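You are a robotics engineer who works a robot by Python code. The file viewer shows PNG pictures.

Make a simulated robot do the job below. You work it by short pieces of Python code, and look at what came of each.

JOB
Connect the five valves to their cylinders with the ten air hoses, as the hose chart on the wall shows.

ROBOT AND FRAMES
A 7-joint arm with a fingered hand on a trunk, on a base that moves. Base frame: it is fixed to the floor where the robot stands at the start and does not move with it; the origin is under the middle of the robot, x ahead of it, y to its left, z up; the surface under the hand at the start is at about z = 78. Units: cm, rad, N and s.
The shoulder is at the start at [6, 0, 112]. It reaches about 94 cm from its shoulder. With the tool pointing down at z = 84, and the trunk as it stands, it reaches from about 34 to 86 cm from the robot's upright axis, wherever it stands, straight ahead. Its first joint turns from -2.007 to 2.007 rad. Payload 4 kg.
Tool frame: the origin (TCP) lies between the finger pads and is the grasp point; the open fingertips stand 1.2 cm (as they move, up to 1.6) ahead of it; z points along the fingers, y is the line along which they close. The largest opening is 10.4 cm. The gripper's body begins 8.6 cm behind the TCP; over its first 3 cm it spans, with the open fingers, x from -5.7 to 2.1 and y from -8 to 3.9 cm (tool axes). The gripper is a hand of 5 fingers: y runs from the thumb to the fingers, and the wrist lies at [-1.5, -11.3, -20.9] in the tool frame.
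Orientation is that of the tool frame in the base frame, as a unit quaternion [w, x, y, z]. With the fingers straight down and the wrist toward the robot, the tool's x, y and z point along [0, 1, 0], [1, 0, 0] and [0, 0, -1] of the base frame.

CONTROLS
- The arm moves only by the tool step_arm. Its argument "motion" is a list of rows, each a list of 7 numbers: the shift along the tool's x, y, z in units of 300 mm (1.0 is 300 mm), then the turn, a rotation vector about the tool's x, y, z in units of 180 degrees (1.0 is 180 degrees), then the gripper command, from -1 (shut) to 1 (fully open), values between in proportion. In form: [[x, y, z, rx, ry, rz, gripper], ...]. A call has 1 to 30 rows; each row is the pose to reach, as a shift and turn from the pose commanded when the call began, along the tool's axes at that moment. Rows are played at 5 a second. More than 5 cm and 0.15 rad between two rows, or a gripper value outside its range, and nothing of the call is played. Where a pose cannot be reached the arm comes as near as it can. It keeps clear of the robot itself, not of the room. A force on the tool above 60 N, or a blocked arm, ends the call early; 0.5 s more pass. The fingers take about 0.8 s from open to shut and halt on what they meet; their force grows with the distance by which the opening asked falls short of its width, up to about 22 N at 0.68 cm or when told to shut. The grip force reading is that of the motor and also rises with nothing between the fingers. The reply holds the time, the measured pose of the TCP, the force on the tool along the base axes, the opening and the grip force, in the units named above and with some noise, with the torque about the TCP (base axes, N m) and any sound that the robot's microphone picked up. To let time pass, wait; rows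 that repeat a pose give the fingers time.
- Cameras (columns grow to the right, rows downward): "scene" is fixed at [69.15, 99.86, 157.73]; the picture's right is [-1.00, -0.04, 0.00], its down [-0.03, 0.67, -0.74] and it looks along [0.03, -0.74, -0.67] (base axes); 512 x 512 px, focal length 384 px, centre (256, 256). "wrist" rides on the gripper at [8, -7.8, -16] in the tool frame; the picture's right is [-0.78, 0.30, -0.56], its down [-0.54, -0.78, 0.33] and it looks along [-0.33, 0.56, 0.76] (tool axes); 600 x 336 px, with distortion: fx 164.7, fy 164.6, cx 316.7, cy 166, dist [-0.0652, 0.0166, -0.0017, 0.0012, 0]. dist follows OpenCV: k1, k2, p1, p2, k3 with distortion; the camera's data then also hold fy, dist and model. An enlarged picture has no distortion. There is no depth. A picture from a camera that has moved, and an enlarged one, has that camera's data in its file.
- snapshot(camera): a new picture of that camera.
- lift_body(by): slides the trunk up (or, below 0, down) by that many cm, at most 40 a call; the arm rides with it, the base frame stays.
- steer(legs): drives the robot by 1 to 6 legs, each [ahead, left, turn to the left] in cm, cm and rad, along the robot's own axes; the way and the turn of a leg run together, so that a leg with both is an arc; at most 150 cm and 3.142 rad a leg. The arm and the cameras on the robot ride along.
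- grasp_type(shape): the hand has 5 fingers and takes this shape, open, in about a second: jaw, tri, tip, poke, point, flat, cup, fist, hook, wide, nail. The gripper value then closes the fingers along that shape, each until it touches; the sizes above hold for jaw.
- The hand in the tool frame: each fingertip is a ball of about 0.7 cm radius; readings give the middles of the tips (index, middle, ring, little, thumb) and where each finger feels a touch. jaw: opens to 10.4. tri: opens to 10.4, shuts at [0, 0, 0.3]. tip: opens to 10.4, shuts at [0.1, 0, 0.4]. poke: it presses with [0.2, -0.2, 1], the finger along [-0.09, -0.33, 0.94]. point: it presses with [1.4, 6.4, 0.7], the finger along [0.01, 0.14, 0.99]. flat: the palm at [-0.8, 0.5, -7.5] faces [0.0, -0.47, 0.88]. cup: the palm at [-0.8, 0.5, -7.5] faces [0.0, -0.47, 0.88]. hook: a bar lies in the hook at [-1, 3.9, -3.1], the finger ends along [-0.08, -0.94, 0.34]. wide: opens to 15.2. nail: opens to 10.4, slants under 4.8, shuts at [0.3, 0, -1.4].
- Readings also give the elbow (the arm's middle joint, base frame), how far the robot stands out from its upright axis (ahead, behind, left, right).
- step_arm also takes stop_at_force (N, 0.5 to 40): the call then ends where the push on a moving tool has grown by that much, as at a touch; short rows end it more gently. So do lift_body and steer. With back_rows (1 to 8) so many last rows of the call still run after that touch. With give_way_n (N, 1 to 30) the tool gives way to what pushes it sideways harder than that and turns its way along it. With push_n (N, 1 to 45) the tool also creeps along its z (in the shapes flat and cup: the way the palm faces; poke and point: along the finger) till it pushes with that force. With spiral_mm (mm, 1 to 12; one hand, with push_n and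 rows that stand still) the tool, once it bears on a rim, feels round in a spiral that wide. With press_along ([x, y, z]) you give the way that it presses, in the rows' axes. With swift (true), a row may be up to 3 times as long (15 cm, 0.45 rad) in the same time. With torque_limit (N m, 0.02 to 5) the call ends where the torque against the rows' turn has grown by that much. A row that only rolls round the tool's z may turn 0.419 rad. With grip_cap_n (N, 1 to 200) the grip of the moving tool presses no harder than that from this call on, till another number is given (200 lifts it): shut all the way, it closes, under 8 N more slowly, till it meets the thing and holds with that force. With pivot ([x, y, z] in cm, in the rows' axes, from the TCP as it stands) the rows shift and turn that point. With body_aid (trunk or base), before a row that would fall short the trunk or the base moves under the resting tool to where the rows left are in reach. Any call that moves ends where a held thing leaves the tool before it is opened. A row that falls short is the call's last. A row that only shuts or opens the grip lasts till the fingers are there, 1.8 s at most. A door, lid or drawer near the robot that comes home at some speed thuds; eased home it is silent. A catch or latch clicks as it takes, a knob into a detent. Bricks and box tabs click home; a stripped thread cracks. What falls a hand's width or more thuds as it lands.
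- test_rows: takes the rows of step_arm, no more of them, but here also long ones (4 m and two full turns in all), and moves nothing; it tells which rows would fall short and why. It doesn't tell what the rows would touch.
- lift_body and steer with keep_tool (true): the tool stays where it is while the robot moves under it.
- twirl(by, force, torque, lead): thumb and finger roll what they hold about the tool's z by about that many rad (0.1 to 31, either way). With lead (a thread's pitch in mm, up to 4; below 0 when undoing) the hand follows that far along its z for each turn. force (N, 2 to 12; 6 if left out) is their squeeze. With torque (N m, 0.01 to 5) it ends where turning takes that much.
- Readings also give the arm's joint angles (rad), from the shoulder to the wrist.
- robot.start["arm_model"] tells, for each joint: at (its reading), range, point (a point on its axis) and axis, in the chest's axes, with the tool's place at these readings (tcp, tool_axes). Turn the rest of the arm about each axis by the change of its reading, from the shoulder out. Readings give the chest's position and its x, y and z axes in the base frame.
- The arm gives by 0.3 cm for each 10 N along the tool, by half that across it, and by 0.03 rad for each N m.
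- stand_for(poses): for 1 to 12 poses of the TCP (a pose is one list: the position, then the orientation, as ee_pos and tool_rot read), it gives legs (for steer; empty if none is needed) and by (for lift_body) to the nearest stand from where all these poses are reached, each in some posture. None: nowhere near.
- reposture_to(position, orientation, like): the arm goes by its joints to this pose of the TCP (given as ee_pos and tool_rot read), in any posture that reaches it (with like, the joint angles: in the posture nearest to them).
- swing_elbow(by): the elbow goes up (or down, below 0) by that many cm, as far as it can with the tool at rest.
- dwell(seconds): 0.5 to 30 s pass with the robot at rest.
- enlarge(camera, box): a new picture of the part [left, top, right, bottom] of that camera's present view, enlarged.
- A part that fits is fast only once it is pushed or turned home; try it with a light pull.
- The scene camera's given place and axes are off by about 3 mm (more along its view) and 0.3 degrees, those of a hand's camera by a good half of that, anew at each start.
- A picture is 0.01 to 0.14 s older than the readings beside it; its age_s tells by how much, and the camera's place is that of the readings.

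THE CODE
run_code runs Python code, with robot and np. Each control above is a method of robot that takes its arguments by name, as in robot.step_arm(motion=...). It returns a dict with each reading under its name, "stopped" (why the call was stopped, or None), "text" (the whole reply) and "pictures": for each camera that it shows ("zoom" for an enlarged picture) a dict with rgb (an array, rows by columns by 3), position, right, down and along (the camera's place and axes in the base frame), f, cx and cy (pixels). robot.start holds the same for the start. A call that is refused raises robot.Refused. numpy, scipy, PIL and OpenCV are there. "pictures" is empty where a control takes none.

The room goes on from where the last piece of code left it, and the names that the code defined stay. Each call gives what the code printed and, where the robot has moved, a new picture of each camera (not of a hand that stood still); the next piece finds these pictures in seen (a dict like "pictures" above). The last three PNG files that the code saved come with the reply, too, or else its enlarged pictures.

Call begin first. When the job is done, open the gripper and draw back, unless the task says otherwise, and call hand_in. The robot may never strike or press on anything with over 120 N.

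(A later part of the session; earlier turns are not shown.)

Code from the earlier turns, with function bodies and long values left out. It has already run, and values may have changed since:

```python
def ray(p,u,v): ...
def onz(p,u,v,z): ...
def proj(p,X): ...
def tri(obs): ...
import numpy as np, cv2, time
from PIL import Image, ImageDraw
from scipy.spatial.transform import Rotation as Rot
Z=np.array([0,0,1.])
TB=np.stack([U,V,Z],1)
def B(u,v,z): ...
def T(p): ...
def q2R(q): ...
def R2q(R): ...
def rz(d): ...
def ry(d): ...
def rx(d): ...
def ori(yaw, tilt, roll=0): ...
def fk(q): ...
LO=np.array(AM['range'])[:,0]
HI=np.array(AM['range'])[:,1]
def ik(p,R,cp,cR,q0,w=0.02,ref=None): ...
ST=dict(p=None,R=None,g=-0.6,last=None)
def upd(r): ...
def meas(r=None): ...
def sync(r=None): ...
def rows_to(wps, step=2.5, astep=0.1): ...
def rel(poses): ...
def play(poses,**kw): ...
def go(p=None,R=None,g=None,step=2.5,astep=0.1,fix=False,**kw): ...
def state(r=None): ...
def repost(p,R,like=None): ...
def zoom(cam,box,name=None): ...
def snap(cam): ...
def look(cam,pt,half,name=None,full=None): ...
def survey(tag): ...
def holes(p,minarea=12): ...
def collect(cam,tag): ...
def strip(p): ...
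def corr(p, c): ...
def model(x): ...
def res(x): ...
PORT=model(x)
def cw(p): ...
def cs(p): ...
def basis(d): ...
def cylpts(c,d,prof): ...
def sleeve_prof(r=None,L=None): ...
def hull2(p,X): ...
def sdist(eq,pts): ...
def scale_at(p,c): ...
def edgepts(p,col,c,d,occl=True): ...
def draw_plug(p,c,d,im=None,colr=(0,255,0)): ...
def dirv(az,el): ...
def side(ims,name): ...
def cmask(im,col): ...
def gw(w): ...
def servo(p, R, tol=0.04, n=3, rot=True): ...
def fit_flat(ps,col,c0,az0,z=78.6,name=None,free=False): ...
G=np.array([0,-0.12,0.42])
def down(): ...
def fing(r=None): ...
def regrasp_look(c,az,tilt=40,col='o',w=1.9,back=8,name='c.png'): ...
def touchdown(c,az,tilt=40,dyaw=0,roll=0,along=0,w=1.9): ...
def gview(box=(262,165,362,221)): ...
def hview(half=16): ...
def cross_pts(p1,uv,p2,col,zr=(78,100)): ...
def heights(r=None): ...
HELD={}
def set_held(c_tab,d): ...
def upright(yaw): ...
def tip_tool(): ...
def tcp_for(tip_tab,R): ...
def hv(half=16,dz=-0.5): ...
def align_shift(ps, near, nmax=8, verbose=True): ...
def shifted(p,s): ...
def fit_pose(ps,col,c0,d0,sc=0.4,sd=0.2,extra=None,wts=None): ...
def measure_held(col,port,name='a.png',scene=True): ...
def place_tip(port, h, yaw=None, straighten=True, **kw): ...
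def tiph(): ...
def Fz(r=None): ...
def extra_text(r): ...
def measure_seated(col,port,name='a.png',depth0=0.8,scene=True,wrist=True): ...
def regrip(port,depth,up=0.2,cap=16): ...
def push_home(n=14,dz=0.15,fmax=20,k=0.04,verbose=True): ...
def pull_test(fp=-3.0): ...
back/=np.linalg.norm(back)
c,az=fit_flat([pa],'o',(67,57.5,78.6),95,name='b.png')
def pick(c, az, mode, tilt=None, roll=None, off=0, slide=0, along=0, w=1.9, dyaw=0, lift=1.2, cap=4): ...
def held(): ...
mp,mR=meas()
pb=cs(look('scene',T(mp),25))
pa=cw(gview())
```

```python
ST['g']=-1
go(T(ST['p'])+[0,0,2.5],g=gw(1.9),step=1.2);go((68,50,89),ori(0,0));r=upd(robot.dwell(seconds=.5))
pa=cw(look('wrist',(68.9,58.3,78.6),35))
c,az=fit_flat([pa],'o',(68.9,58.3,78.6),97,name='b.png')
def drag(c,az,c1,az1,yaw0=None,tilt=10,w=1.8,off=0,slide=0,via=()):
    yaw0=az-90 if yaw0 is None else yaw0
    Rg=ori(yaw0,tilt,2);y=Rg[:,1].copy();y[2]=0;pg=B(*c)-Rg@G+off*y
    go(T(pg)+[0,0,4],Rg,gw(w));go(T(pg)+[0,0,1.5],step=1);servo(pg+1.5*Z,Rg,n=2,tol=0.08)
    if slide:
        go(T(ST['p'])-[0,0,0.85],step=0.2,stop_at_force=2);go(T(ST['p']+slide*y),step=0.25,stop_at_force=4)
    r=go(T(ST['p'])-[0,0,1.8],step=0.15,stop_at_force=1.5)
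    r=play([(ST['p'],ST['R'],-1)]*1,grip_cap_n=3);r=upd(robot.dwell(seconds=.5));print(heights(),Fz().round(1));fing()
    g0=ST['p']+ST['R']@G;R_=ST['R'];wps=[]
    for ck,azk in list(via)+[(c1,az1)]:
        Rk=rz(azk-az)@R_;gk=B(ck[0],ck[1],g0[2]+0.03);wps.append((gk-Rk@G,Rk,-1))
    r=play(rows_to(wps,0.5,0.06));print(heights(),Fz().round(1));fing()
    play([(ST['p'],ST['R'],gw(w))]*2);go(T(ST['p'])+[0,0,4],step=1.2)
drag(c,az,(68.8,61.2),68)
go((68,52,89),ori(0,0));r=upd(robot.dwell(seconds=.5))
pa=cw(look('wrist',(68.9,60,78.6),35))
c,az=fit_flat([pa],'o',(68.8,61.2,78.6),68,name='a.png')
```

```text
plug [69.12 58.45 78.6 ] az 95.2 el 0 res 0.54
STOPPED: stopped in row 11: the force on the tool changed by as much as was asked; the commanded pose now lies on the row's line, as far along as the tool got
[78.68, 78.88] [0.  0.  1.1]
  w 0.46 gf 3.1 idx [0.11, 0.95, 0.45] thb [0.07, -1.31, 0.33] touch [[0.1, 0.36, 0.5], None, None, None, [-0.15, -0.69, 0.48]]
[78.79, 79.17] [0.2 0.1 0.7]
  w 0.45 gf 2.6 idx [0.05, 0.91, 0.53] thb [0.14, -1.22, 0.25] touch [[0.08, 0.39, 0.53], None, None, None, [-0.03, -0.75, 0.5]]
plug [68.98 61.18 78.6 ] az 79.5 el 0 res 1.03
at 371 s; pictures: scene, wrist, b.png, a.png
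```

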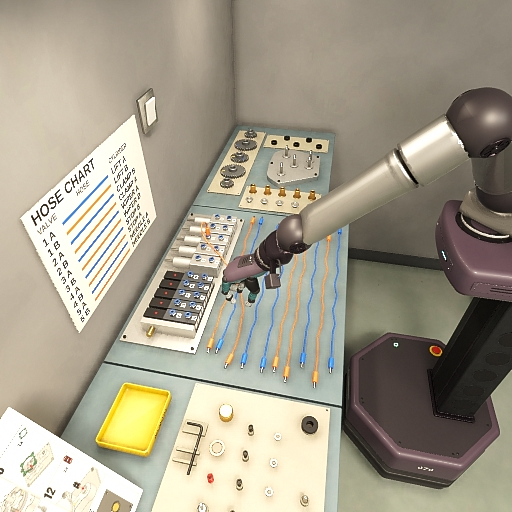

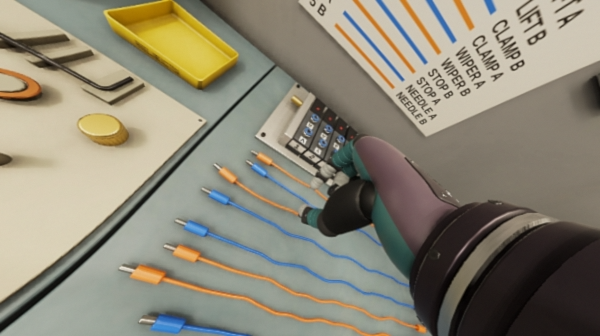

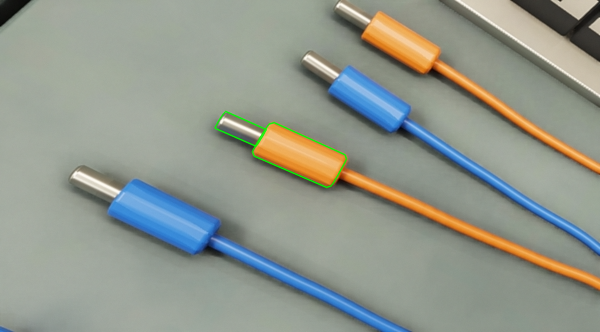

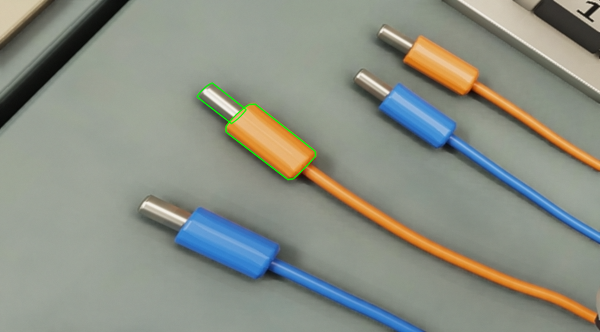

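```python
l=ST['last'];cp=np.array(l['chest position']);cR=np.array(l['chest axes']).T
def ikall(p,R,cp=cp,n=14,seed=0):
    rng=np.random.default_rng(seed);out=[]
    for i in range(n):
        q0=np.array([rng.uniform(-.8,.8),1.3,rng.uniform(-1.3,1.3),1.3,rng.uniform(-2.8,2.8),rng.uniform(-1.5,1.5),rng.uniform(-2.8,2.8)])
        q,e=ik(B(*p),R,cp,cR,q0,w=0.01)
        if e<0.01:
            out.append((min((q-LO).min(),(HI-q).min()),q,T(cp+cR@fk(q)[2][3])))
    return sorted(out,key=lambda o:-o[0])
for p,R in [((69,61,79),ori(170,-55)),((50,61,79),ori(180,-55)),((84.6,40.8,87),ori(-90,35))]:
    print(p)
    for m,q,el in ikall(p,R)[:8]: print('  ',round(m,2),q.round(2),el.round(0))
```

```text
(69, 61, 79)
   0.3 [-0.27  1.7  -0.18  0.33 -1.96 -1.66 -0.17] [ 47.  37. 108.]
   0.3 [-0.23  1.7   0.03  0.33 -2.17 -1.62 -0.16] [ 47.  36. 108.]
   0.3 [-0.22  1.7   0.06  0.33 -2.21 -1.62 -0.15] [ 47.  35. 108.]
   0.28 [-0.34  1.73 -0.62  0.33 -1.51 -1.73 -0.19] [ 46.  39. 107.]
   0.16 [-0.41  1.84 -1.42  0.33 -0.69 -1.85 -0.12] [ 44.  41. 103.]
   0.13 [-0.4   1.92 -1.89  0.33 -0.19 -1.88 -0.05] [ 43.  40. 100.]
   0.06 [-0.07  1.82  1.32  0.33  2.8  -1.56  0.04] [ 47.  30. 103.]
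   0.04 [-0.3   1.71 -0.41  0.33  1.41  1.69  2.96] [ 46.  38. 107.]
(50, 61, 79)
   0.67 [-0.31  1.27  0.05  1.34 -2.19 -1.33 -0.66] [ 45.  38. 122.]
   0.51 [-0.51  1.29 -0.26  1.34 -1.93 -1.5  -0.75] [ 42.  44. 122.]
   0.44 [-0.58  1.32 -0.37  1.34  1.31  1.57  2.37] [ 41.  46. 121.]
   0.38 [-0.12  1.31  0.34  1.34  0.67  1.19  2.62] [ 47.  32. 121.]
   0.36 [-0.1   1.32  0.37  1.34  0.64  1.18  2.64] [ 47.  31. 121.]
   0.3 [-0.07  1.33  0.42  1.34 -2.56 -1.16 -0.47] [ 47.  30. 120.]
   0.2 [ 0.33  1.77  1.22  1.34  2.66 -1.13  0.18] [ 46.  16. 105.]
   0.09 [ 0.05  1.39  0.61  1.34 -2.78 -1.1  -0.35] [ 47.  26. 118.]
(84.6, 40.8, 87)
   0.81 [-0.26  1.31  0.35  0.84  1.79 -1.17 -0.34] [ 46.  36. 121.]
   0.81 [-0.32  1.3   0.2   0.84  1.93 -1.11 -0.36] [ 45.  38. 122.]
   0.81 [-0.82  1.67 -1.45  0.84  0.76  0.96  2.07] [ 37.  53. 109.]
   0.8 [-0.22  1.33  0.44  0.84  1.7  -1.2  -0.33] [ 46.  35. 121.]
   0.77 [-0.19  1.34  0.52  0.84  1.63 -1.23 -0.33] [ 47.  34. 120.]
   0.65 [-0.43  1.29 -0.08  0.84  2.21 -1.01 -0.42] [ 44.  42. 122.]
   0.57 [-0.46  1.29 -0.16  0.84  2.29 -0.99 -0.44] [ 43.  43. 122.]
   0.55 [-0.47  1.29 -0.18  0.84  2.32 -0.98 -0.45] [ 43.  43. 122.]
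at 371 s; pictures: none, as the robot has not moved
```

```python
go((62,48,98),ori(0,0))
r=upd(robot.steer(legs=[[5.5,5,0]]));sync();state();print(r['stopped'],r['robot x, y, heading'])
l=ST['last'];cp=np.array(l['chest position']);cR=np.array(l['chest axes']).T
def ikq(p,R,q0,w=0.01,dz=0):
    l=ST['last'];cp=np.array(l['chest position'])+dz*Z;cR=np.array(l['chest axes']).T
    q,e=ik(B(*p),R,cp,cR,np.array(q0),w=w);pts=T(cp+fk(q)[2]@cR.T)
    return q,e,pts
qL=np.array([-0.7,1.5,-0.9,0.9,1.5,1.6,2.4])
for p,R in [((66,58,92),ori(170,-45)),((69,61,79),ori(170,-55)),((72,55,90),ori(210,-25)),((78,48,91),ori(250,15)),((84.6,40.8,90),ori(285,35)),((84.6,40.8,86),ori(270,35))]:
    q,e,pts=ikq(p,R,qL);print(p,q.round(2),round(e,3),pts[3].round(0),pts[5].round(0));qL=q
```

```text
t 374.1 tcp [67.62 52.71 97.9 ] F [ 0.  -0.7  0.3] M [-0.01 -0.02 -0.01] w 2.14 gf 0.0 q [-1.    0.6  -0.69  1.84  0.27  0.24  0.27] elb [ 29.  49. 141.] chest [ 12.6  32.6 112.1]
None [17.65, 29.96, -0.159]
(66, 58, 92) [-0.64  1.23 -0.88  1.22  1.49  1.92  2.69] 0.0 [ 45.  52. 124.] [ 75.  43. 108.]
(69, 61, 79) [-0.48  1.56 -0.72  0.91  1.66  1.81  2.61] 0.0 [ 50.  49. 113.] [77. 43. 92.]
(72, 55, 90) [-0.25  1.38  0.27  0.45  0.01  1.99  2.87] 0.192 [ 52.  41. 119.] [ 83.  53. 110.]
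(78, 48, 91) [-0.46  1.16  0.01  0.86 -0.61  1.5   2.64] 0.0 [ 47.  47. 126.] [ 75.  61. 111.]
(84.6, 40.8, 90) [-0.43  0.98 -0.2   1.42 -1.19  0.58  2.87] 0.0 [ 45.  45. 132.] [ 69.  48. 106.]
(84.6, 40.8, 86) [-0.44  1.13 -0.15  1.23 -1.03  0.83  2.92] 0.0 [ 47.  46. 127.] [ 71.  52. 102.]
at 374 s; pictures: scene, wrist
```

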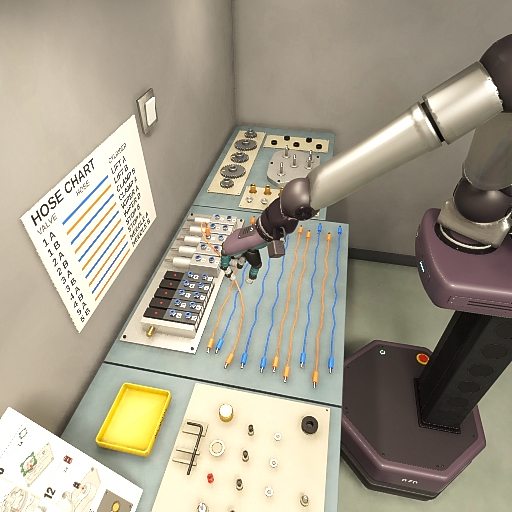

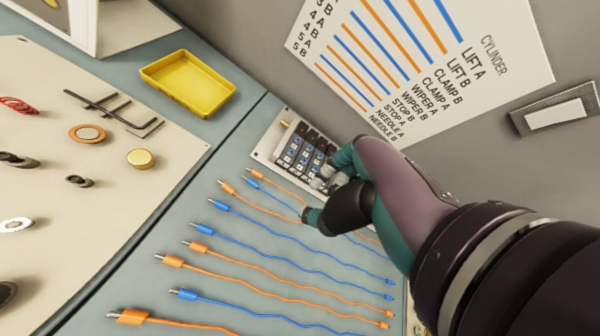

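```python
AX=np.array([0,0.603,0.798])
def swing_path(R0_,R1_,n,long=False):
    a0=R0_@AX;a1=R1_@AX;ax=np.cross(a0,a1);ang=np.arctan2(np.linalg.norm(ax),a0@a1);ax=ax/max(np.linalg.norm(ax),1e-9)
    S=Rot.from_rotvec(ax*ang).as_matrix();tw=Rot.from_matrix((S@R0_).T@R1_).as_rotvec()@AX
    return [Rot.from_rotvec(ax*ang*s).as_matrix()@R0_@Rot.from_rotvec(AX*tw*s).as_matrix() for s in np.linspace(0,1,n+1)[1:]],ang,tw
Rs,ang,tw=swing_path(ori(170,-55),ori(275,35),8);print(ang,tw)
qL=np.array([-0.48,1.56,-0.72,0.91,1.66,1.81,2.61])
for i,R in enumerate(Rs):
    s=(i+1)/8;p=np.array([69,58,86])*(1-s)+np.array([76,48,91])*s
    q,e,pts=ikq(p,R,qL);qL=q;print(p,q.round(2),round(e,3),'plug dir',T(R@[-.574,0,.819]).round(2),'cam',T(B(*p)+R@[8,-7.8,-16]).round(0))
r=repost((66,58,93),ori(170,-55),like=[-0.6,1.3,-0.8,1.2,1.5,1.8,2.6]);ST['p'],ST['R']=B(66,58,93),ori(170,-55);state()
```

```text
1.944060385697189 -1.4037225141464964
[69.875 56.75  86.625] [-0.6   1.33 -0.9   1.19  1.55  1.78  2.37] 0.0 plug dir [ 0.11  0.99 -0.08] cam [75. 39. 93.]
[70.75 55.5  87.25] [-0.73  1.29 -1.01  1.3   1.5   1.63  2.19] 0.0 plug dir [ 0.05  0.98 -0.19] cam [75. 39. 97.]
[71.625 54.25  87.875] [-0.85  1.27 -1.12  1.39  1.46  1.47  2.03] 0.0 plug dir [-0.01  0.94 -0.35] cam [ 76.  40. 101.]
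[72.5 53.  88.5] [-0.97  1.29 -1.22  1.46  1.41  1.32  1.89] 0.0 plug dir [-0.06  0.85 -0.52] cam [ 75.  42. 104.]
[73.375 51.75  89.125] [-1.08  1.34 -1.32  1.51  1.36  1.17  1.79] 0.0 plug dir [-0.08  0.71 -0.7 ] cam [ 75.  45. 107.]
[74.25 50.5  89.75] [-1.18  1.43 -1.4   1.54  1.29  1.04  1.72] 0.0 plug dir [-0.07  0.52 -0.85] cam [ 74.  48. 109.]
[75.125 49.25  90.375] [-1.25  1.54 -1.47  1.55  1.2   0.94  1.69] 0.0 plug dir [-0.04  0.27 -0.96] cam [ 73.  52. 110.]
[76. 48. 91.] [-1.3   1.68 -1.55  1.53  1.09  0.88  1.69] 0.0 plug dir [-0. -0. -1.] cam [ 73.  56. 109.]
t 377.5 tcp [66.06 58.03 93.07] F [ 0.5 -0.3 -0.4] M [-0.03 -0.04  0.01] w 2.14 gf 0.0 q [-0.49  1.15 -0.63  1.26  1.39  1.85  2.57] elb [ 47.  47. 127.] chest [ 12.6  32.6 112.3]
at 378 s; pictures: scene, wrist
```

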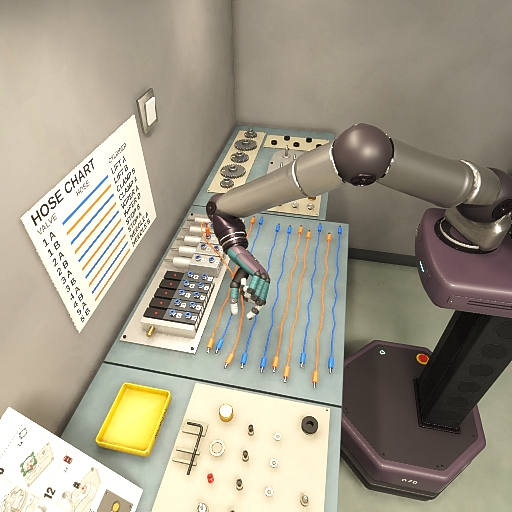

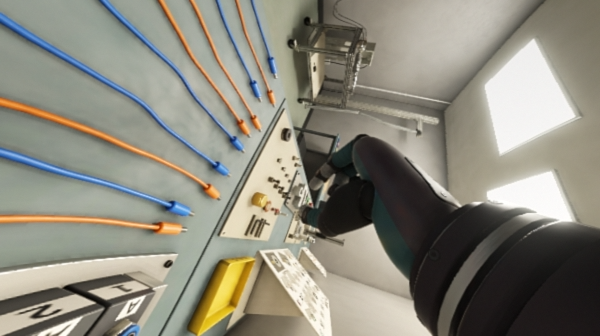

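```python
pa=cw(look('wrist',c,28));pb=cs(look('scene',c,30))
fit_flat([pa],'o',c,az);fit_flat([pb],'o',c,az)
go((68.5,60.5,86),ori(170,-55),step=1.5);state()
print(pick(c,az,'Q',w=1.8));state()
mp,mR=meas();pb=cs(look('scene',T(mp),25));pa=cw(gview())
side([draw_plug(p,mp+mR@HELD['c'],mR@HELD['d']) for p in (pa,pb)],'a.png')
```

```text
plug [68.76 61.11 78.6 ] az 79.2 el 0 res 0.54
plug [68.8  61.16 78.6 ] az 79.5 el 0 res 0.53
t 379.2 tcp [68.35 60.54 86.04] F [0.2 0.4 0. ] M [0.01 0.   0.01] w 2.14 gf 0.0 q [-0.42  1.31 -0.5   1.07  1.39  1.74  2.62] elb [ 50.  46. 121.] chest [ 12.7  32.5 112. ]
STOPPED: stopped in row 12: the force on the tool changed by as much as was asked; the commanded pose now lies on the row's line, as far along as the tool got
 down [ 0.03 -0.06 -0.1 ] [78.95, 78.94] [0.5 0.8 1.6] [[0.5, 2.92, -1.05], None, None, None, None]
 shut [78.89, 78.98] [ 0.1 -0.1  0.5]
  w 0.37 gf 3.9 idx [0.07, 0.89, 0.53] thb [0.03, -1.23, 0.3] touch [[0.21, 0.4, 0.56], None, None, None, [0.18, -0.63, 0.38]]
STOPPED: stopped in row 4: the force on the tool changed by as much as was asked; the commanded pose now lies on the row's line, as far along as the tool got
 press [78.86, 78.95] [0.3 0.5 1.5]
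  w 0.41 gf 2.9 idx [0.07, 0.89, 0.53] thb [0.13, -1.2, 0.3] touch [[0.35, 0.41, 0.57], None, None, None, [0.35, -0.71, 0.43]]
True
t 390.2 tcp [68.84 61.09 80.34] F [-0.7  0.1 -0.6] M [-0.    0.01  0.03] w 0.41 gf 2.9 q [-0.39  1.46 -0.46  0.93  1.4   1.72  2.64] elb [ 51.  45. 116.] chest [ 12.7  32.6 111.9]
at 390 s; pictures: scene, wrist, a.png
```

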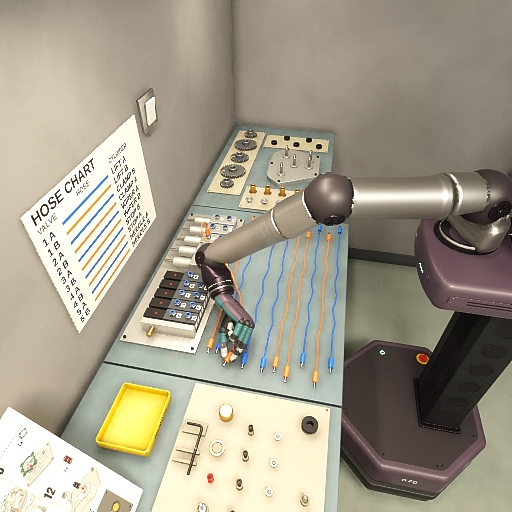

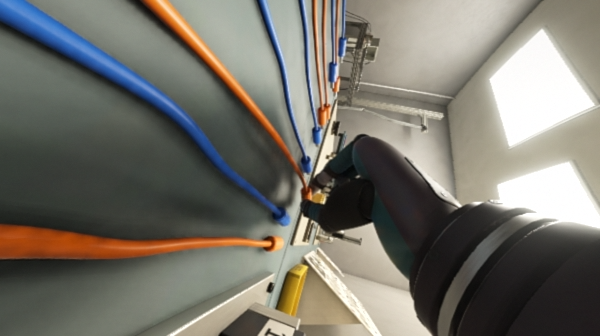

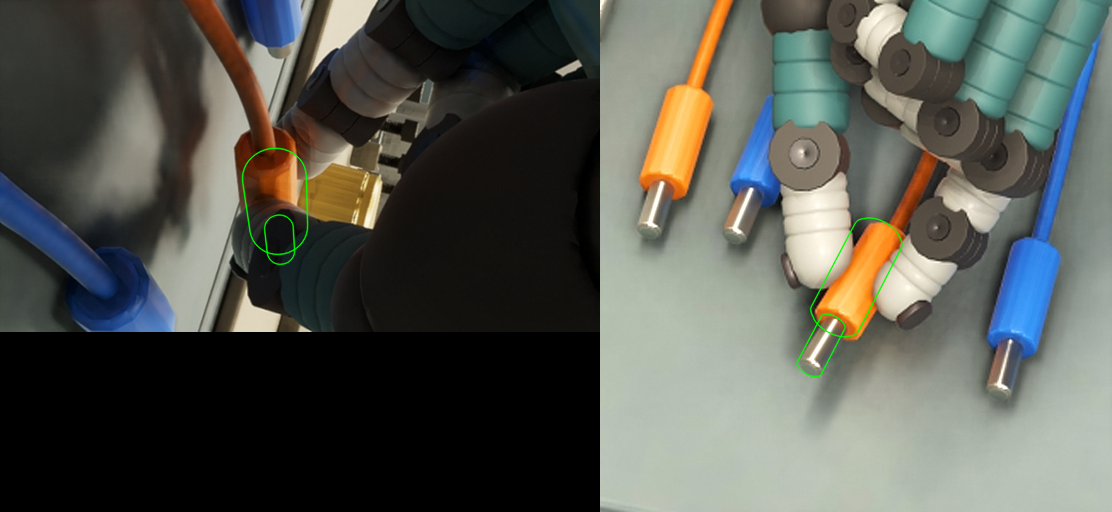

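```python
def carry(port,yaw,h=2.5,up=None,mid=None,step=1.6,astep=0.1):
    R1=upright(yaw);p1=B(*tcp_for(PORT[port]+[0,0,h],R1));p0=ST['p'].copy();R0_=ST['R']
    a=p0+(5*Z if up is None else TB@np.array(up,float))
    m=p1+TB@np.array([-7,0,1.5]) if mid is None else B(*mid)
    poses=rows_to([(a,R0_,-1)],1.0)
    _,ang,tw=swing_path(R0_,R1,2);n=int(np.ceil(max(np.hypot(ang,tw)/astep,np.linalg.norm(m-a)/step)))
    Rs,_,_=swing_path(R0_,R1,n)
    for i,R in enumerate(Rs):
        s=(i+1)/n;p=a+(m-a)*s;p[2]=a[2]+(m[2]-a[2])*min(1,2*s);poses.append((p,R,-1))
    k=int(np.ceil(np.linalg.norm(p1-m)/1.3))
    for i in range(1,k+1): poses.append((m+(p1-m)*i/k,R1,-1))
    r=play(poses);state();fing();return held() and not r['stopped']
ok=carry('5B',-72,up=(0,-2,5))
if ok: e,d=measure_held('o','5B')
```

```text
STOPPED: stopped in row 26: the held thing left the tool; the commanded pose is now the measured one
t 395.7 tcp [74.39 47.   90.98] F [-0.4 -0.2 -1.2] M [-0.01  0.01  0.01] w 0.01 gf 3.4 q [-0.84  0.96 -0.91  1.66  1.15  0.74  1.45] elb [ 38.  54. 132.] chest [ 12.7  32.6 111.9]
  w 0.01 gf 3.4 idx [0.26, 0.46, 0.39] thb [0.01, -0.8, 0.28] touch None
at 396 s; pictures: scene, wrist
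```

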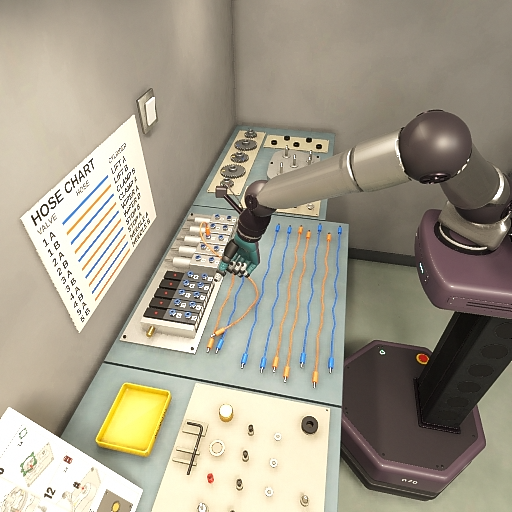

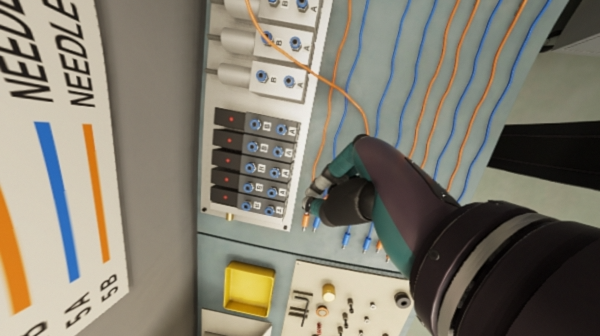

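```python
ST['g']=-1;DROPS=2
go((70,42,91),g=gw(1.8));r=upd(robot.dwell(seconds=.5))
pa=cw(look('wrist',(73,54,78.6),28,'a.png'));pb=cs(look('scene',(73,54,78.6),30,'b.png'))
Image.fromarray(zoom('scene',[150,180,370,400])['rgb']).save('c.png')
```

```text
at 398 s; pictures: scene, wrist, a.png, b.png, c.png
```

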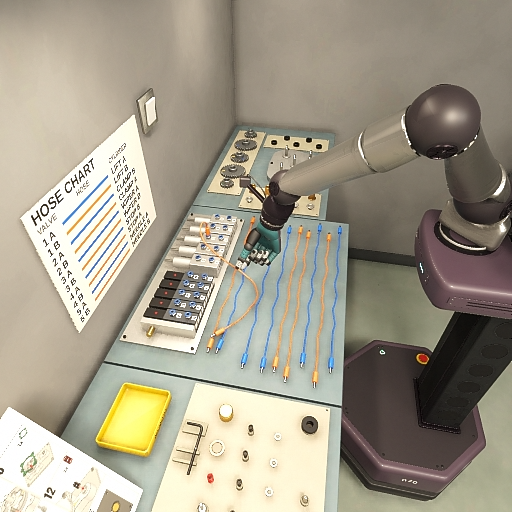

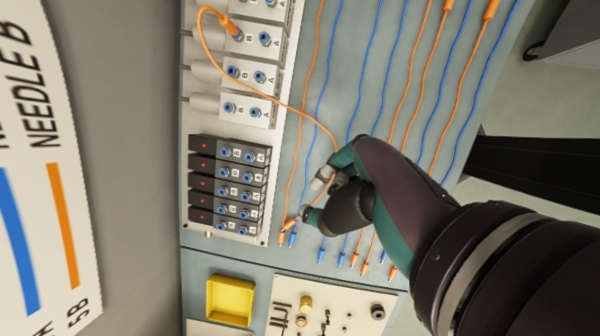

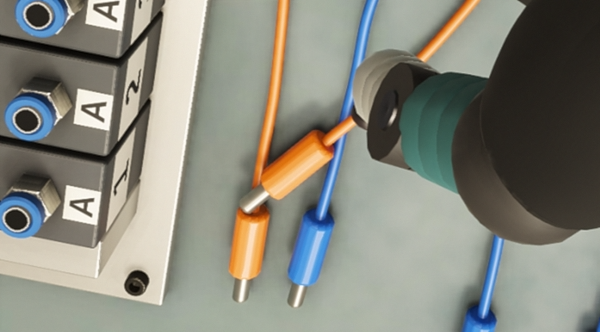

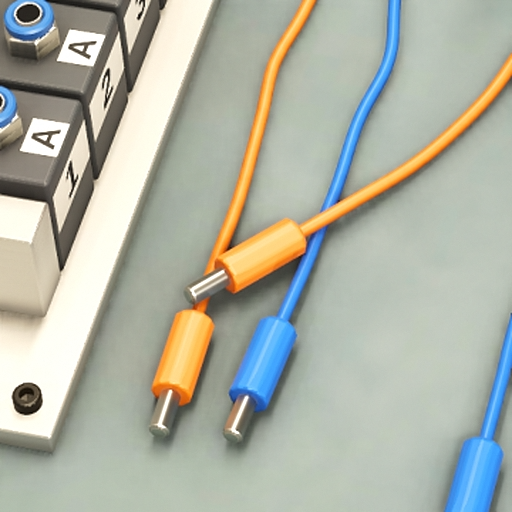

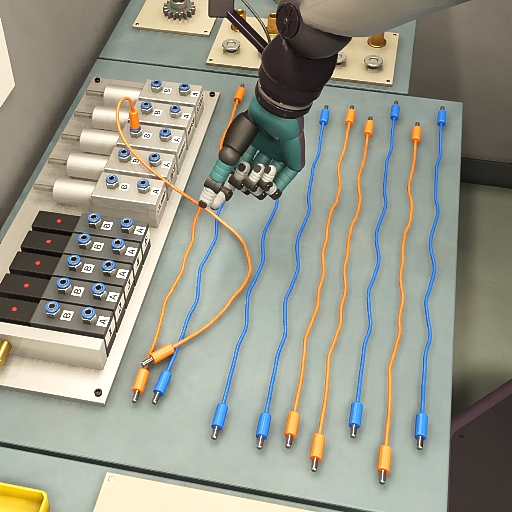

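```python
def fit3(ps,col,c0,az0,name=None,zprior=None):
    c,d=fit_pose(ps,col,B(*c0),dirv(np.radians(az0),0),sc=1.0,sd=0.5,extra=(None if zprior is None else (lambda c,d:np.array([(c[2]-zprior)/0.1]))))
    td=T(d);az=np.degrees(np.arctan2(td[1],td[0]));el=np.degrees(np.arcsin(td[2]));print('plug',T(c).round(2),'az',az.round(1),'el',el.round(1))
    if name: side([draw_plug(p,c,d) for p in ps],name)
    return T(c),az,el
fw=snap('wrist');pw=cw(look('wrist',(81,48,84),62,full=fw));sw=align_shift([pw],PORT['1A'])
ss=align_shift([cs(look('scene',(80,50,84),40))],PORT['1A'])
X,_=tri([(shifted(pa,sw),298,165),(shifted(pb,ss),262,255)]);print(T(X))
c,az,el=fit3([shifted(pa,sw),shifted(pb,ss)],'o',T(X),48,'a.png')
fit3([shifted(pa,sw),shifted(pb,ss)],'b',(71.7,57.5,78.6),90)
```

```text
align 8 [-0.05  0.23  0.17] res 0.008
  align 8 [-0.02  0.03  0.05] res 0.007
[73.09  54.242 78.894]
plug [73.14 54.24 78.83] az 50.3 el 5.8
plug [72.1  57.63 78.62] az 85.7 el 4.0
at 398 s; pictures: a.png
```

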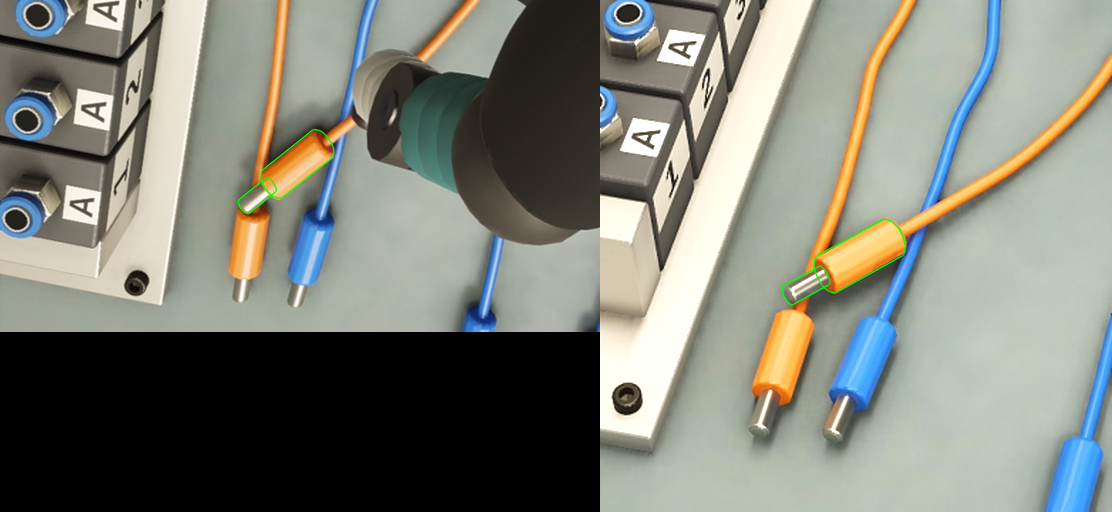

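```python
Rg=ori(az+90,-55,-2)
Rs,_,_=swing_path(ST['R'],Rg,22);p0=ST['p'];p1=B(71,53,89)
play([(p0+(p1-p0)*(i+1)/22,R,gw(1.6)) for i,R in enumerate(Rs)]);state()
pg=B(*c)-Rg@G
go(T(pg)+[0,0,4],Rg);go(T(pg)+[0,0,1.5],step=1);print(servo(pg+1.5*Z,Rg,n=2,tol=0.08));print(Fz())
r=go(T(ST['p'])-[0,0,1.55],step=0.12,stop_at_force=2);print(heights(),Fz().round(1));fing()
side([gview()['rgb'],look('scene',c,25)['rgb']],'a.png')
```

```text
t 402.5 tcp [70.98 53.09 89.  ] F [ 0.  -0.1 -0.5] M [ 0.03 -0.01 -0.02] w 1.72 gf 0.0 q [-0.31  1.09 -0.45  1.47  1.56  1.51  2.63] elb [ 48.  42. 128.] chest [ 12.7  32.5 111.9]
[-0.1    0.016 -0.13 ]
[-0.111  0.691 -0.2  ]
STOPPED: stopped in row 13: the force on the tool changed by as much as was asked; the commanded pose now lies on the row's line, as far along as the tool got
[79.12, 79.05] [ 0.9 -0.3  1.9]
  w 1.82 gf 0.1 idx [-0.02, 1.48, 0.37] thb [0.01, -1.62, 0.24] touch None
at 409 s; pictures: scene, wrist, a.png
```

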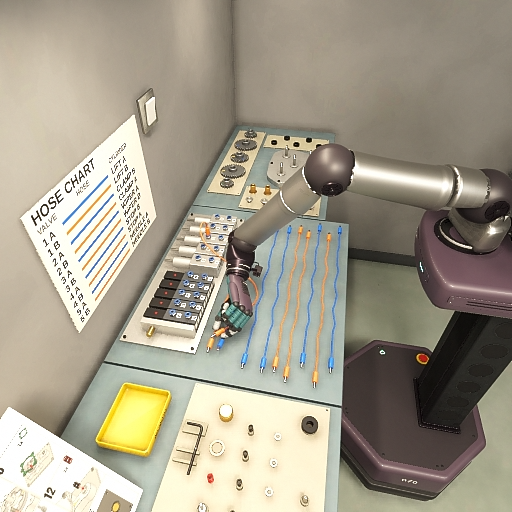

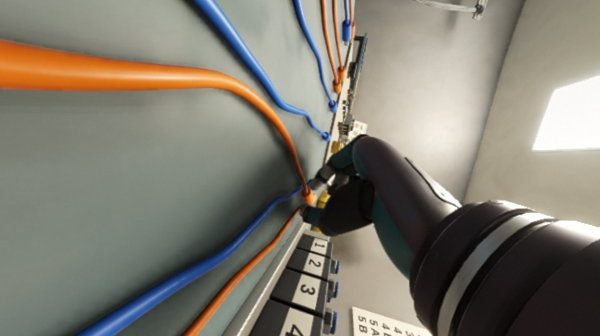

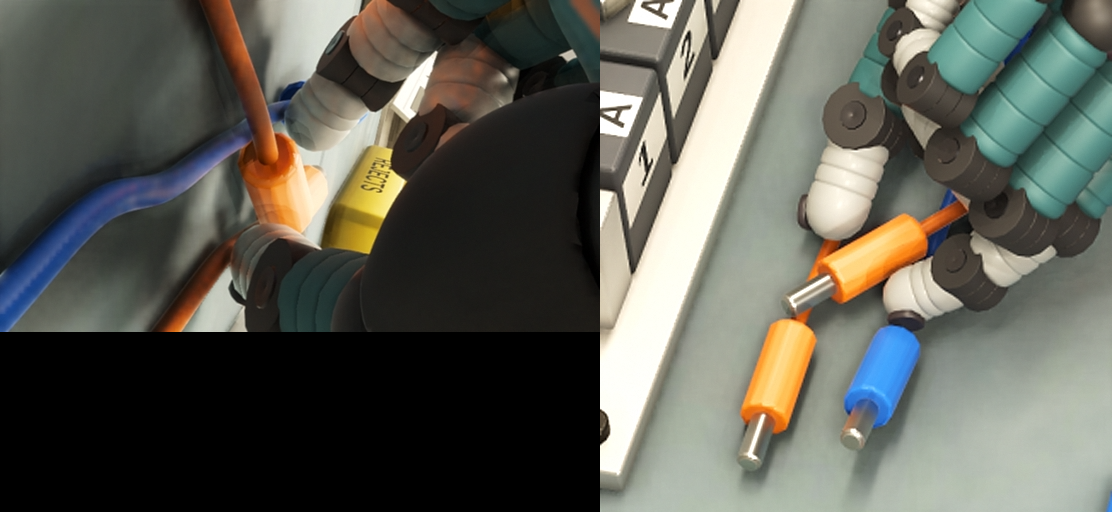

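```python
def midtips(r=None):
    r=ST['last'] if r is None else r
    return (np.array(r['fingertips'][0])+np.array(r['fingertips'][4]))/2
def fit_inhand(col,name=None,sd=0.12):
    # pose of the plug in the tool frame from the wrist camera alone
    mp,mR=meas();pa=cw(gview());c0=mp+mR@HELD['c'];d0=mR@HELD['d'];mid=mp+mR@midtips();y=mR[:,1]
    def extra(c,d):
        e=c-mid;e=e-d*(e@d);return np.array([(e@y)/0.12,(d@y)/0.08])
    c,d=fit_pose([pa],col,c0,d0,extra=extra,sd=sd,sc=0.4)
    HELD['c']=mR.T@(c-mp);HELD['d']=mR.T@d
    o=np.cross(mR[:,1],d);o/=np.linalg.norm(o);off=float((c-mid)@o)
    print('  inhand c',HELD['c'].round(2),'d',HELD['d'].round(3),'off',round(off,2),'along',round(float((c-mid)@d),2))
    return off,draw_plug(pa,c,d)[40:300,150:430]
def to_pedestal(port,yaw_to=None,lift=None):
    R=ST['R'] if yaw_to is None else yaw_to
    top=PORT[port];p0=ST['p'].copy();tgt=B(*top)+(0.6+1.3)*Z-R@HELD['c']
    a=p0.copy();a[2]=tgt[2]
    if lift is not None: a=a+TB@np.array(lift,float)
    r=play(rows_to([(a,ST['R'],-1),(tgt,R,-1)],1.5,0.08))
    if r['stopped'] or not held(): print('LOST');return False
    e=tgt-meas()[0];r=play([(ST['p']+e-0.7*Z,ST['R'],-1)]*2)
    r=go(T(ST['p'])-[0,0,1.2],step=0.12,stop_at_force=1.2);print('  on pedestal',heights(),Fz().round(1),'plug-top',(T(meas()[0]+meas()[1]@HELD['c'])-top).round(2))
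    return held()
r=play([(ST['p'],ST['R'],-1)]*1,grip_cap_n=3);r=upd(robot.dwell(seconds=.5));print(' shut',heights(),Fz().round(1));fing()
mp,mR=meas();mid=mp+mR@midtips();d=dirv(np.radians(az),np.radians(el));cc=mid+d*((B(*c)-mid)@d);cc[2]=c[2];set_held(T(cc),d)
r=go(T(ST['p'])+[0,0,1.5],step=0.3);fing()
if held():
    off,i0=fit_inhand('o');ok=to_pedestal('1A');fing()
    off,i1=fit_inhand('o');side([i0,i1,look('scene',PORT['1A'],25)['rgb']],'a.png')
```

```text
shut [78.94, 79.13] [0.3 0.6 2.1]
  w 0.29 gf 3.2 idx [0.11, 1.04, 0.53] thb [-0.02, -1.22, 0.25] touch [[0.12, 0.46, 0.6], None, None, None, [0.09, -0.64, 0.35]]
  w 0.29 gf 2.6 idx [0.12, 0.89, 0.53] thb [-0.02, -1.22, 0.25] touch [[0.08, 0.52, 0.59], None, None, None, [0.08, -0.58, 0.34]]
  inhand c [ 1.71 -1.36 -3.33] d [-0.906  0.402  0.13 ] off -3.44 along -2.47
  on pedestal [83.39, 83.59] [ 0.3  0.7 -0.6] plug-top [-0.17  0.02  0.  ]
  w 0.27 gf 2.9 idx [0.12, 0.89, 0.53] thb [-0.02, -1.22, 0.25] touch [[0.23, 0.5, 0.57], None, None, None, [0.14, -0.62, 0.4]]
  inhand c [ 3.51 -1.07 -5.84] d [-0.64   0.117  0.759] off -1.36 along -7.05
at 418 s; pictures: scene, wrist, a.png
```

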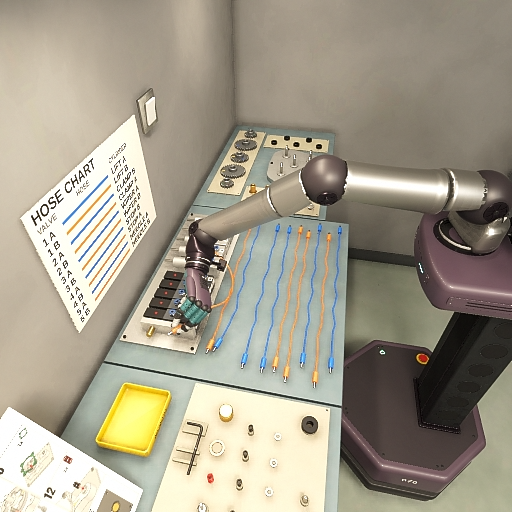

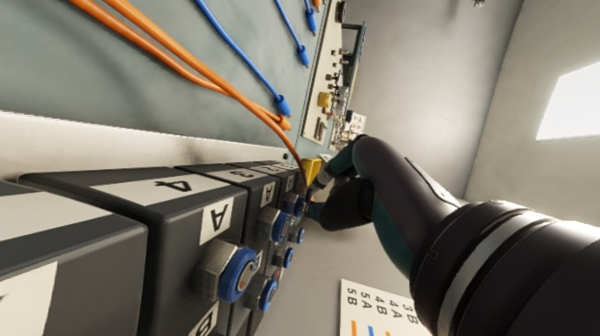

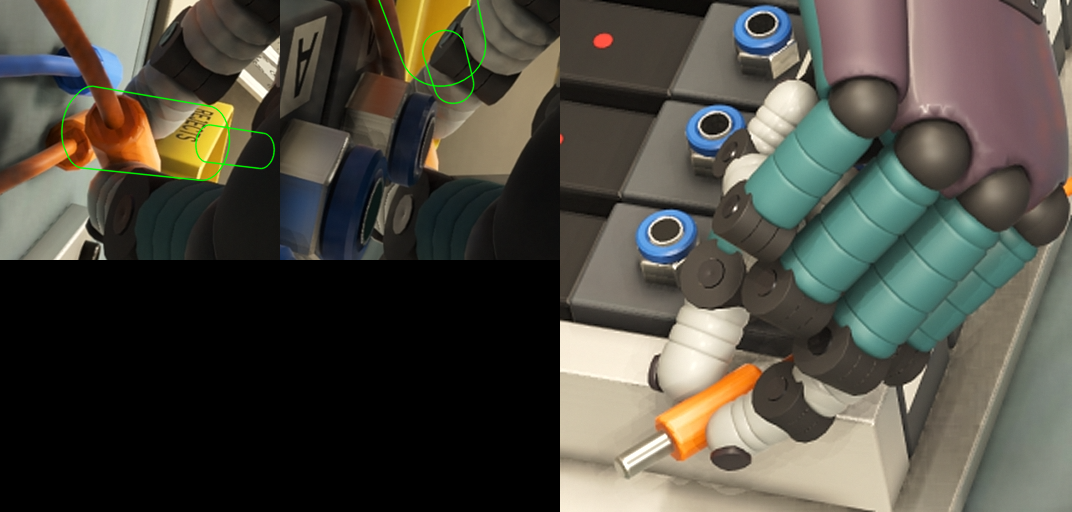

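```python
HELD['c']=mR.T@(cc-mp);HELD['d']=mR.T@d;print(HELD)
ok=to_pedestal('1A');fing()
side([gview()['rgb'],look('scene',PORT['1A'],25)['rgb']],'a.png')
```

```text
{'c': array([ 0.222, -0.098,  0.487]), 'd': array([-0.654,  0.012,  0.756]), 's': array([-0.148,  0.192, -0.107])}
STOPPED: stopped in row 6: the force on the tool changed by as much as was asked; the commanded pose now lies on the row's line, as far along as the tool got
  on pedestal [84.96, 85.21] [-0.1  0.4  1.2] plug-top [-0.18 -0.09  0.65]
  w 0.27 gf 2.8 idx [0.12, 0.89, 0.53] thb [-0.18, -1.15, 0.39] touch [[0.04, 0.51, 0.62], None, None, None, [0.07, -0.64, 0.35]]
at 422 s; pictures: scene, wrist, a.png
```

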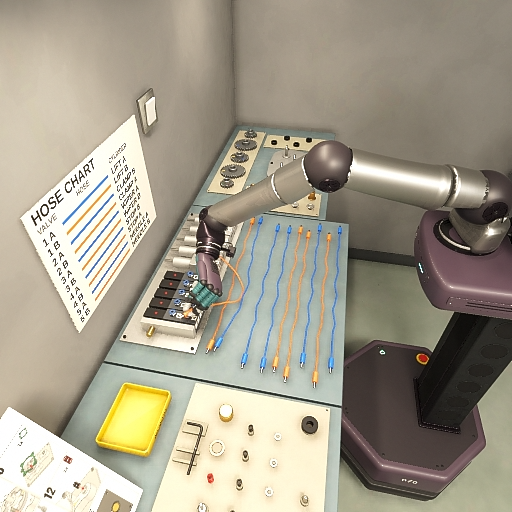

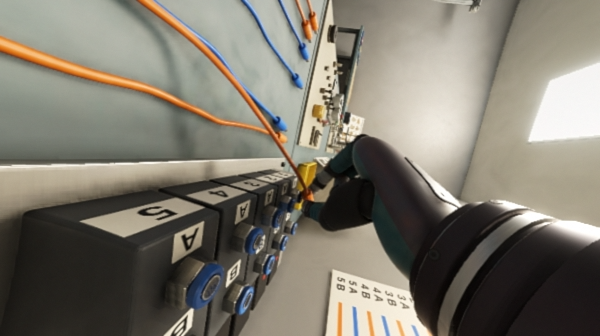

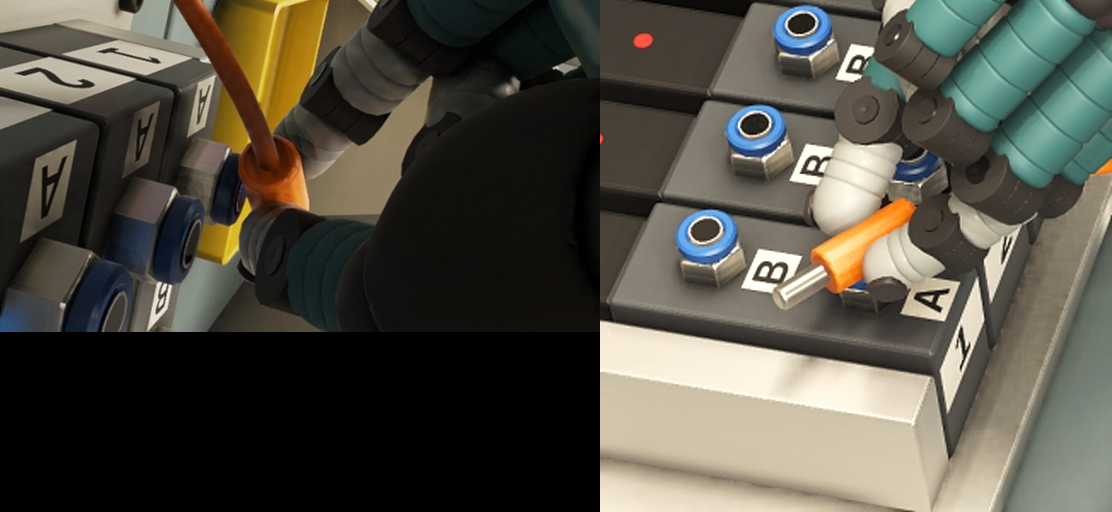

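```python
def recentre(port,hz=0.66,cap=6,name='a.png'):
    ims=[gview()['rgb'][60:300,170:410]]
    r=play([(ST['p'],ST['R'],gw(1.0))]*2);ims.append(gview()['rgb'][60:300,170:410])
    for i in range(3):
        dz=PORT[port][2]+hz-np.mean(heights())
        if abs(dz)<0.07: break
        r=play([(ST['p']+(dz if i==0 else 0.7*dz)*Z,ST['R'],gw(1.0))]*2);print('  tips',heights(),Fz().round(1),r['width'])
    ims.append(gview()['rgb'][60:300,170:410])
    r=play([(ST['p'],ST['R'],-1)]*1,grip_cap_n=cap);r=upd(robot.dwell(seconds=.5));print('  shut',heights(),Fz().round(1));fing()
    ims.append(gview()['rgb'][60:300,170:410])
    mp,mR=meas();d=mR@HELD['d'];d[2]=0;d/=np.linalg.norm(d);mid=mp+mR@midtips();c=mp+mR@HELD['c']
    HELD['d']=mR.T@d;HELD['c']=mR.T@(mid+d*((c-mid)@d)-mp)
    if name: side(ims,name)
    return held()
print(recentre('1A'));look('scene',PORT['1A'],25,'b.png');print(HELD)
```

```text
tips [84.99, 85.13] [-0.9 -0.2 -0.3] 0.97
  tips [84.74, 84.88] [0.2 0.  0.3] 0.97
  shut [84.67, 84.81] [0.5 0.6 0.5]
  w 0.47 gf 2.8 idx [0.14, 1.03, 0.51] thb [0.06, -1.17, 0.25] touch [[0.08, 0.53, 0.28], None, None, None, [-0.08, -0.61, 0.27]]
True
{'c': array([ 0.09 , -0.07 ,  0.395]), 'd': array([-0.574,  0.008,  0.819]), 's': array([-0.148,  0.192, -0.107])}
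at 427 s; pictures: scene, wrist, a.png, b.png
```

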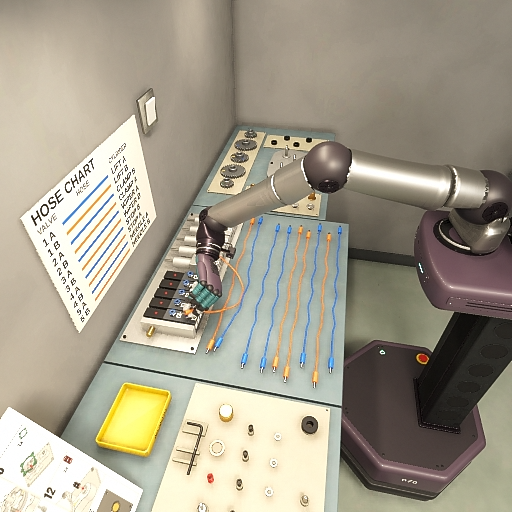

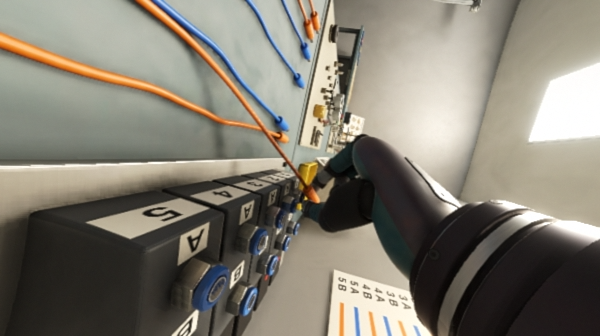

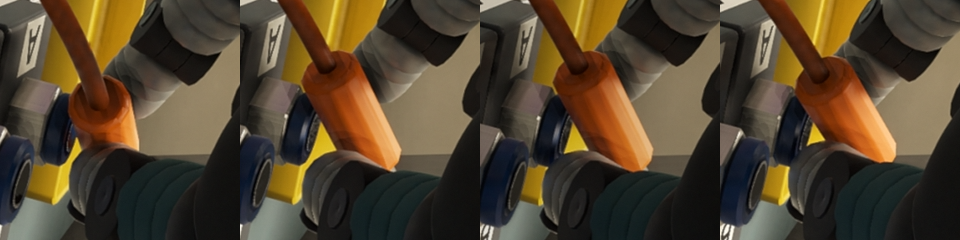

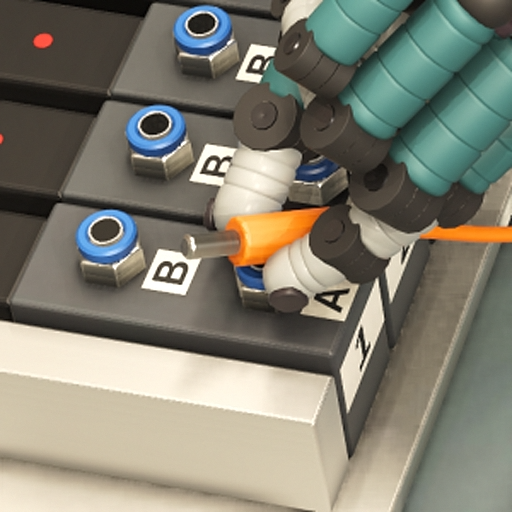

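```python
def cmask(im,col):
    hsv=cv2.cvtColor(im,cv2.COLOR_RGB2HSV);h,s,v=[hsv[...,i].astype(int) for i in range(3)]
    if col=='o': m=(h>=3)&((h<=18)|((h<=22)&(v>248)))&(((s>125)&(v>40))|((s>72)&(v>225)))
    else: m=(h>=96)&(h<=122)&(((s>110)&(v>40))|((s>55)&(v>190)))
    return m.astype(np.uint8)
pa=cw(gview());pb=cs(look('scene',PORT['1A'],30));ss=align_shift([pb],PORT['1A']);pb=shifted(pb,ss)
mp,mR=meas();c0=mp+mR@HELD['c'];d0=dirv(np.radians(42),np.radians(22))
c,d=fit_pose([pa,pb],'o',c0+0.2*Z,d0,sc=0.3,sd=0.2);td=T(d)
mid=mp+mR@midtips();o=np.cross(mR[:,1],d);o/=np.linalg.norm(o)
print(T(c)-PORT['1A'],'az',np.degrees(np.arctan2(td[1],td[0])),'el',np.degrees(np.arcsin(td[2])),'d',mR.T@d,'off',(c-mid)@o,'along',(c-mid)@d)
side([draw_plug(p,c,d) for p in (pa,pb)],'a.png')
```

```text
align 3 [-0.01  0.01  0.01] res 0.004
[-0.588 -0.131  0.735] az 41.03231790109828 el 23.694289140862438 d [-0.852 -0.128  0.507] off -0.2914472704948198 along -0.1425634517186094
at 427 s; pictures: a.png
```

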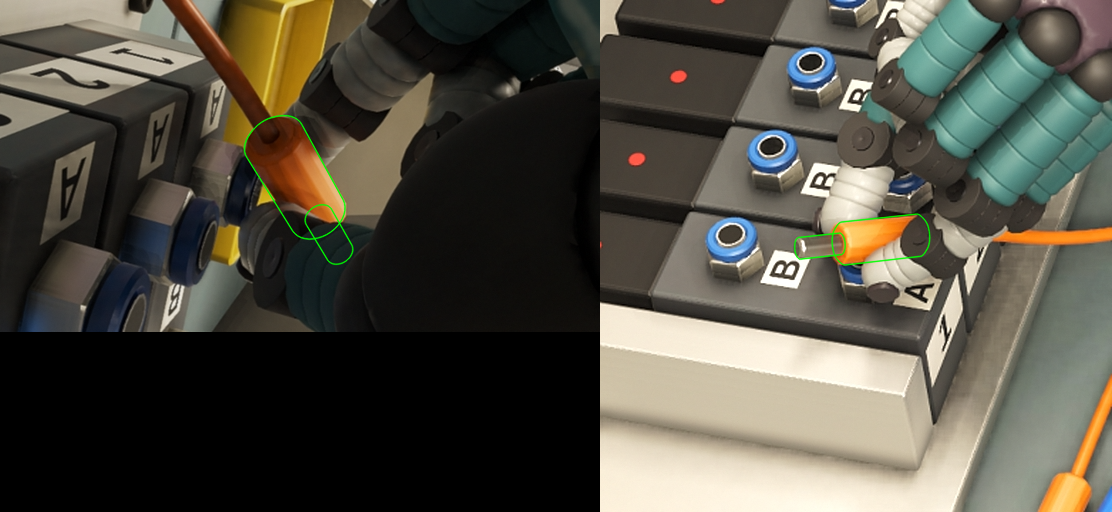

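```python
HELD['c']=mR.T@(c-mp);HELD['d']=mR.T@d
go(T(ST['p'])+[0,0,1.5],step=0.5);go((69,55.3,86.5),ori(150,-55,-2),step=1.5);go((69,55.3,80.6),step=1);fing()
r=go(T(ST['p'])-[0,0,1.8],step=0.15,stop_at_force=1.2);print(heights());fing()
play([(ST['p'],ST['R'],gw(1.7))]*3);go(T(ST['p'])+[0,0,4],step=1);go((68.5,52,87));r=upd(robot.dwell(seconds=.5))
pa=cw(look('wrist',(69,55.5,78.6),28));pb=cs(look('scene',(69,55.5,78.6),30))
side([pa['rgb'],pb['rgb']],'a.png')
c,az=fit_flat([pa],'o',(69,55.5,78.6),55,name='b.png')
```

```text
w 0.47 gf 3.6 idx [0.14, 1.03, 0.51] thb [0.06, -1.17, 0.25] touch [[0.06, 0.59, 0.29], None, None, None, [-0.02, -0.66, 0.18]]
STOPPED: stopped in row 12: the force on the tool changed by as much as was asked; the commanded pose now lies on the row's line, as far along as the tool got
[78.55, 78.69]
  w 0.47 gf 3.1 idx [0.14, 1.03, 0.51] thb [0.06, -1.17, 0.25] touch [[0.06, 0.64, 0.39], None, None, None, [-0.09, -0.65, 0.2]]
plug [68.52 55.39 78.6 ] az 62.5 el 0 res 0.59
at 440 s; pictures: scene, wrist, a.png, b.png
```

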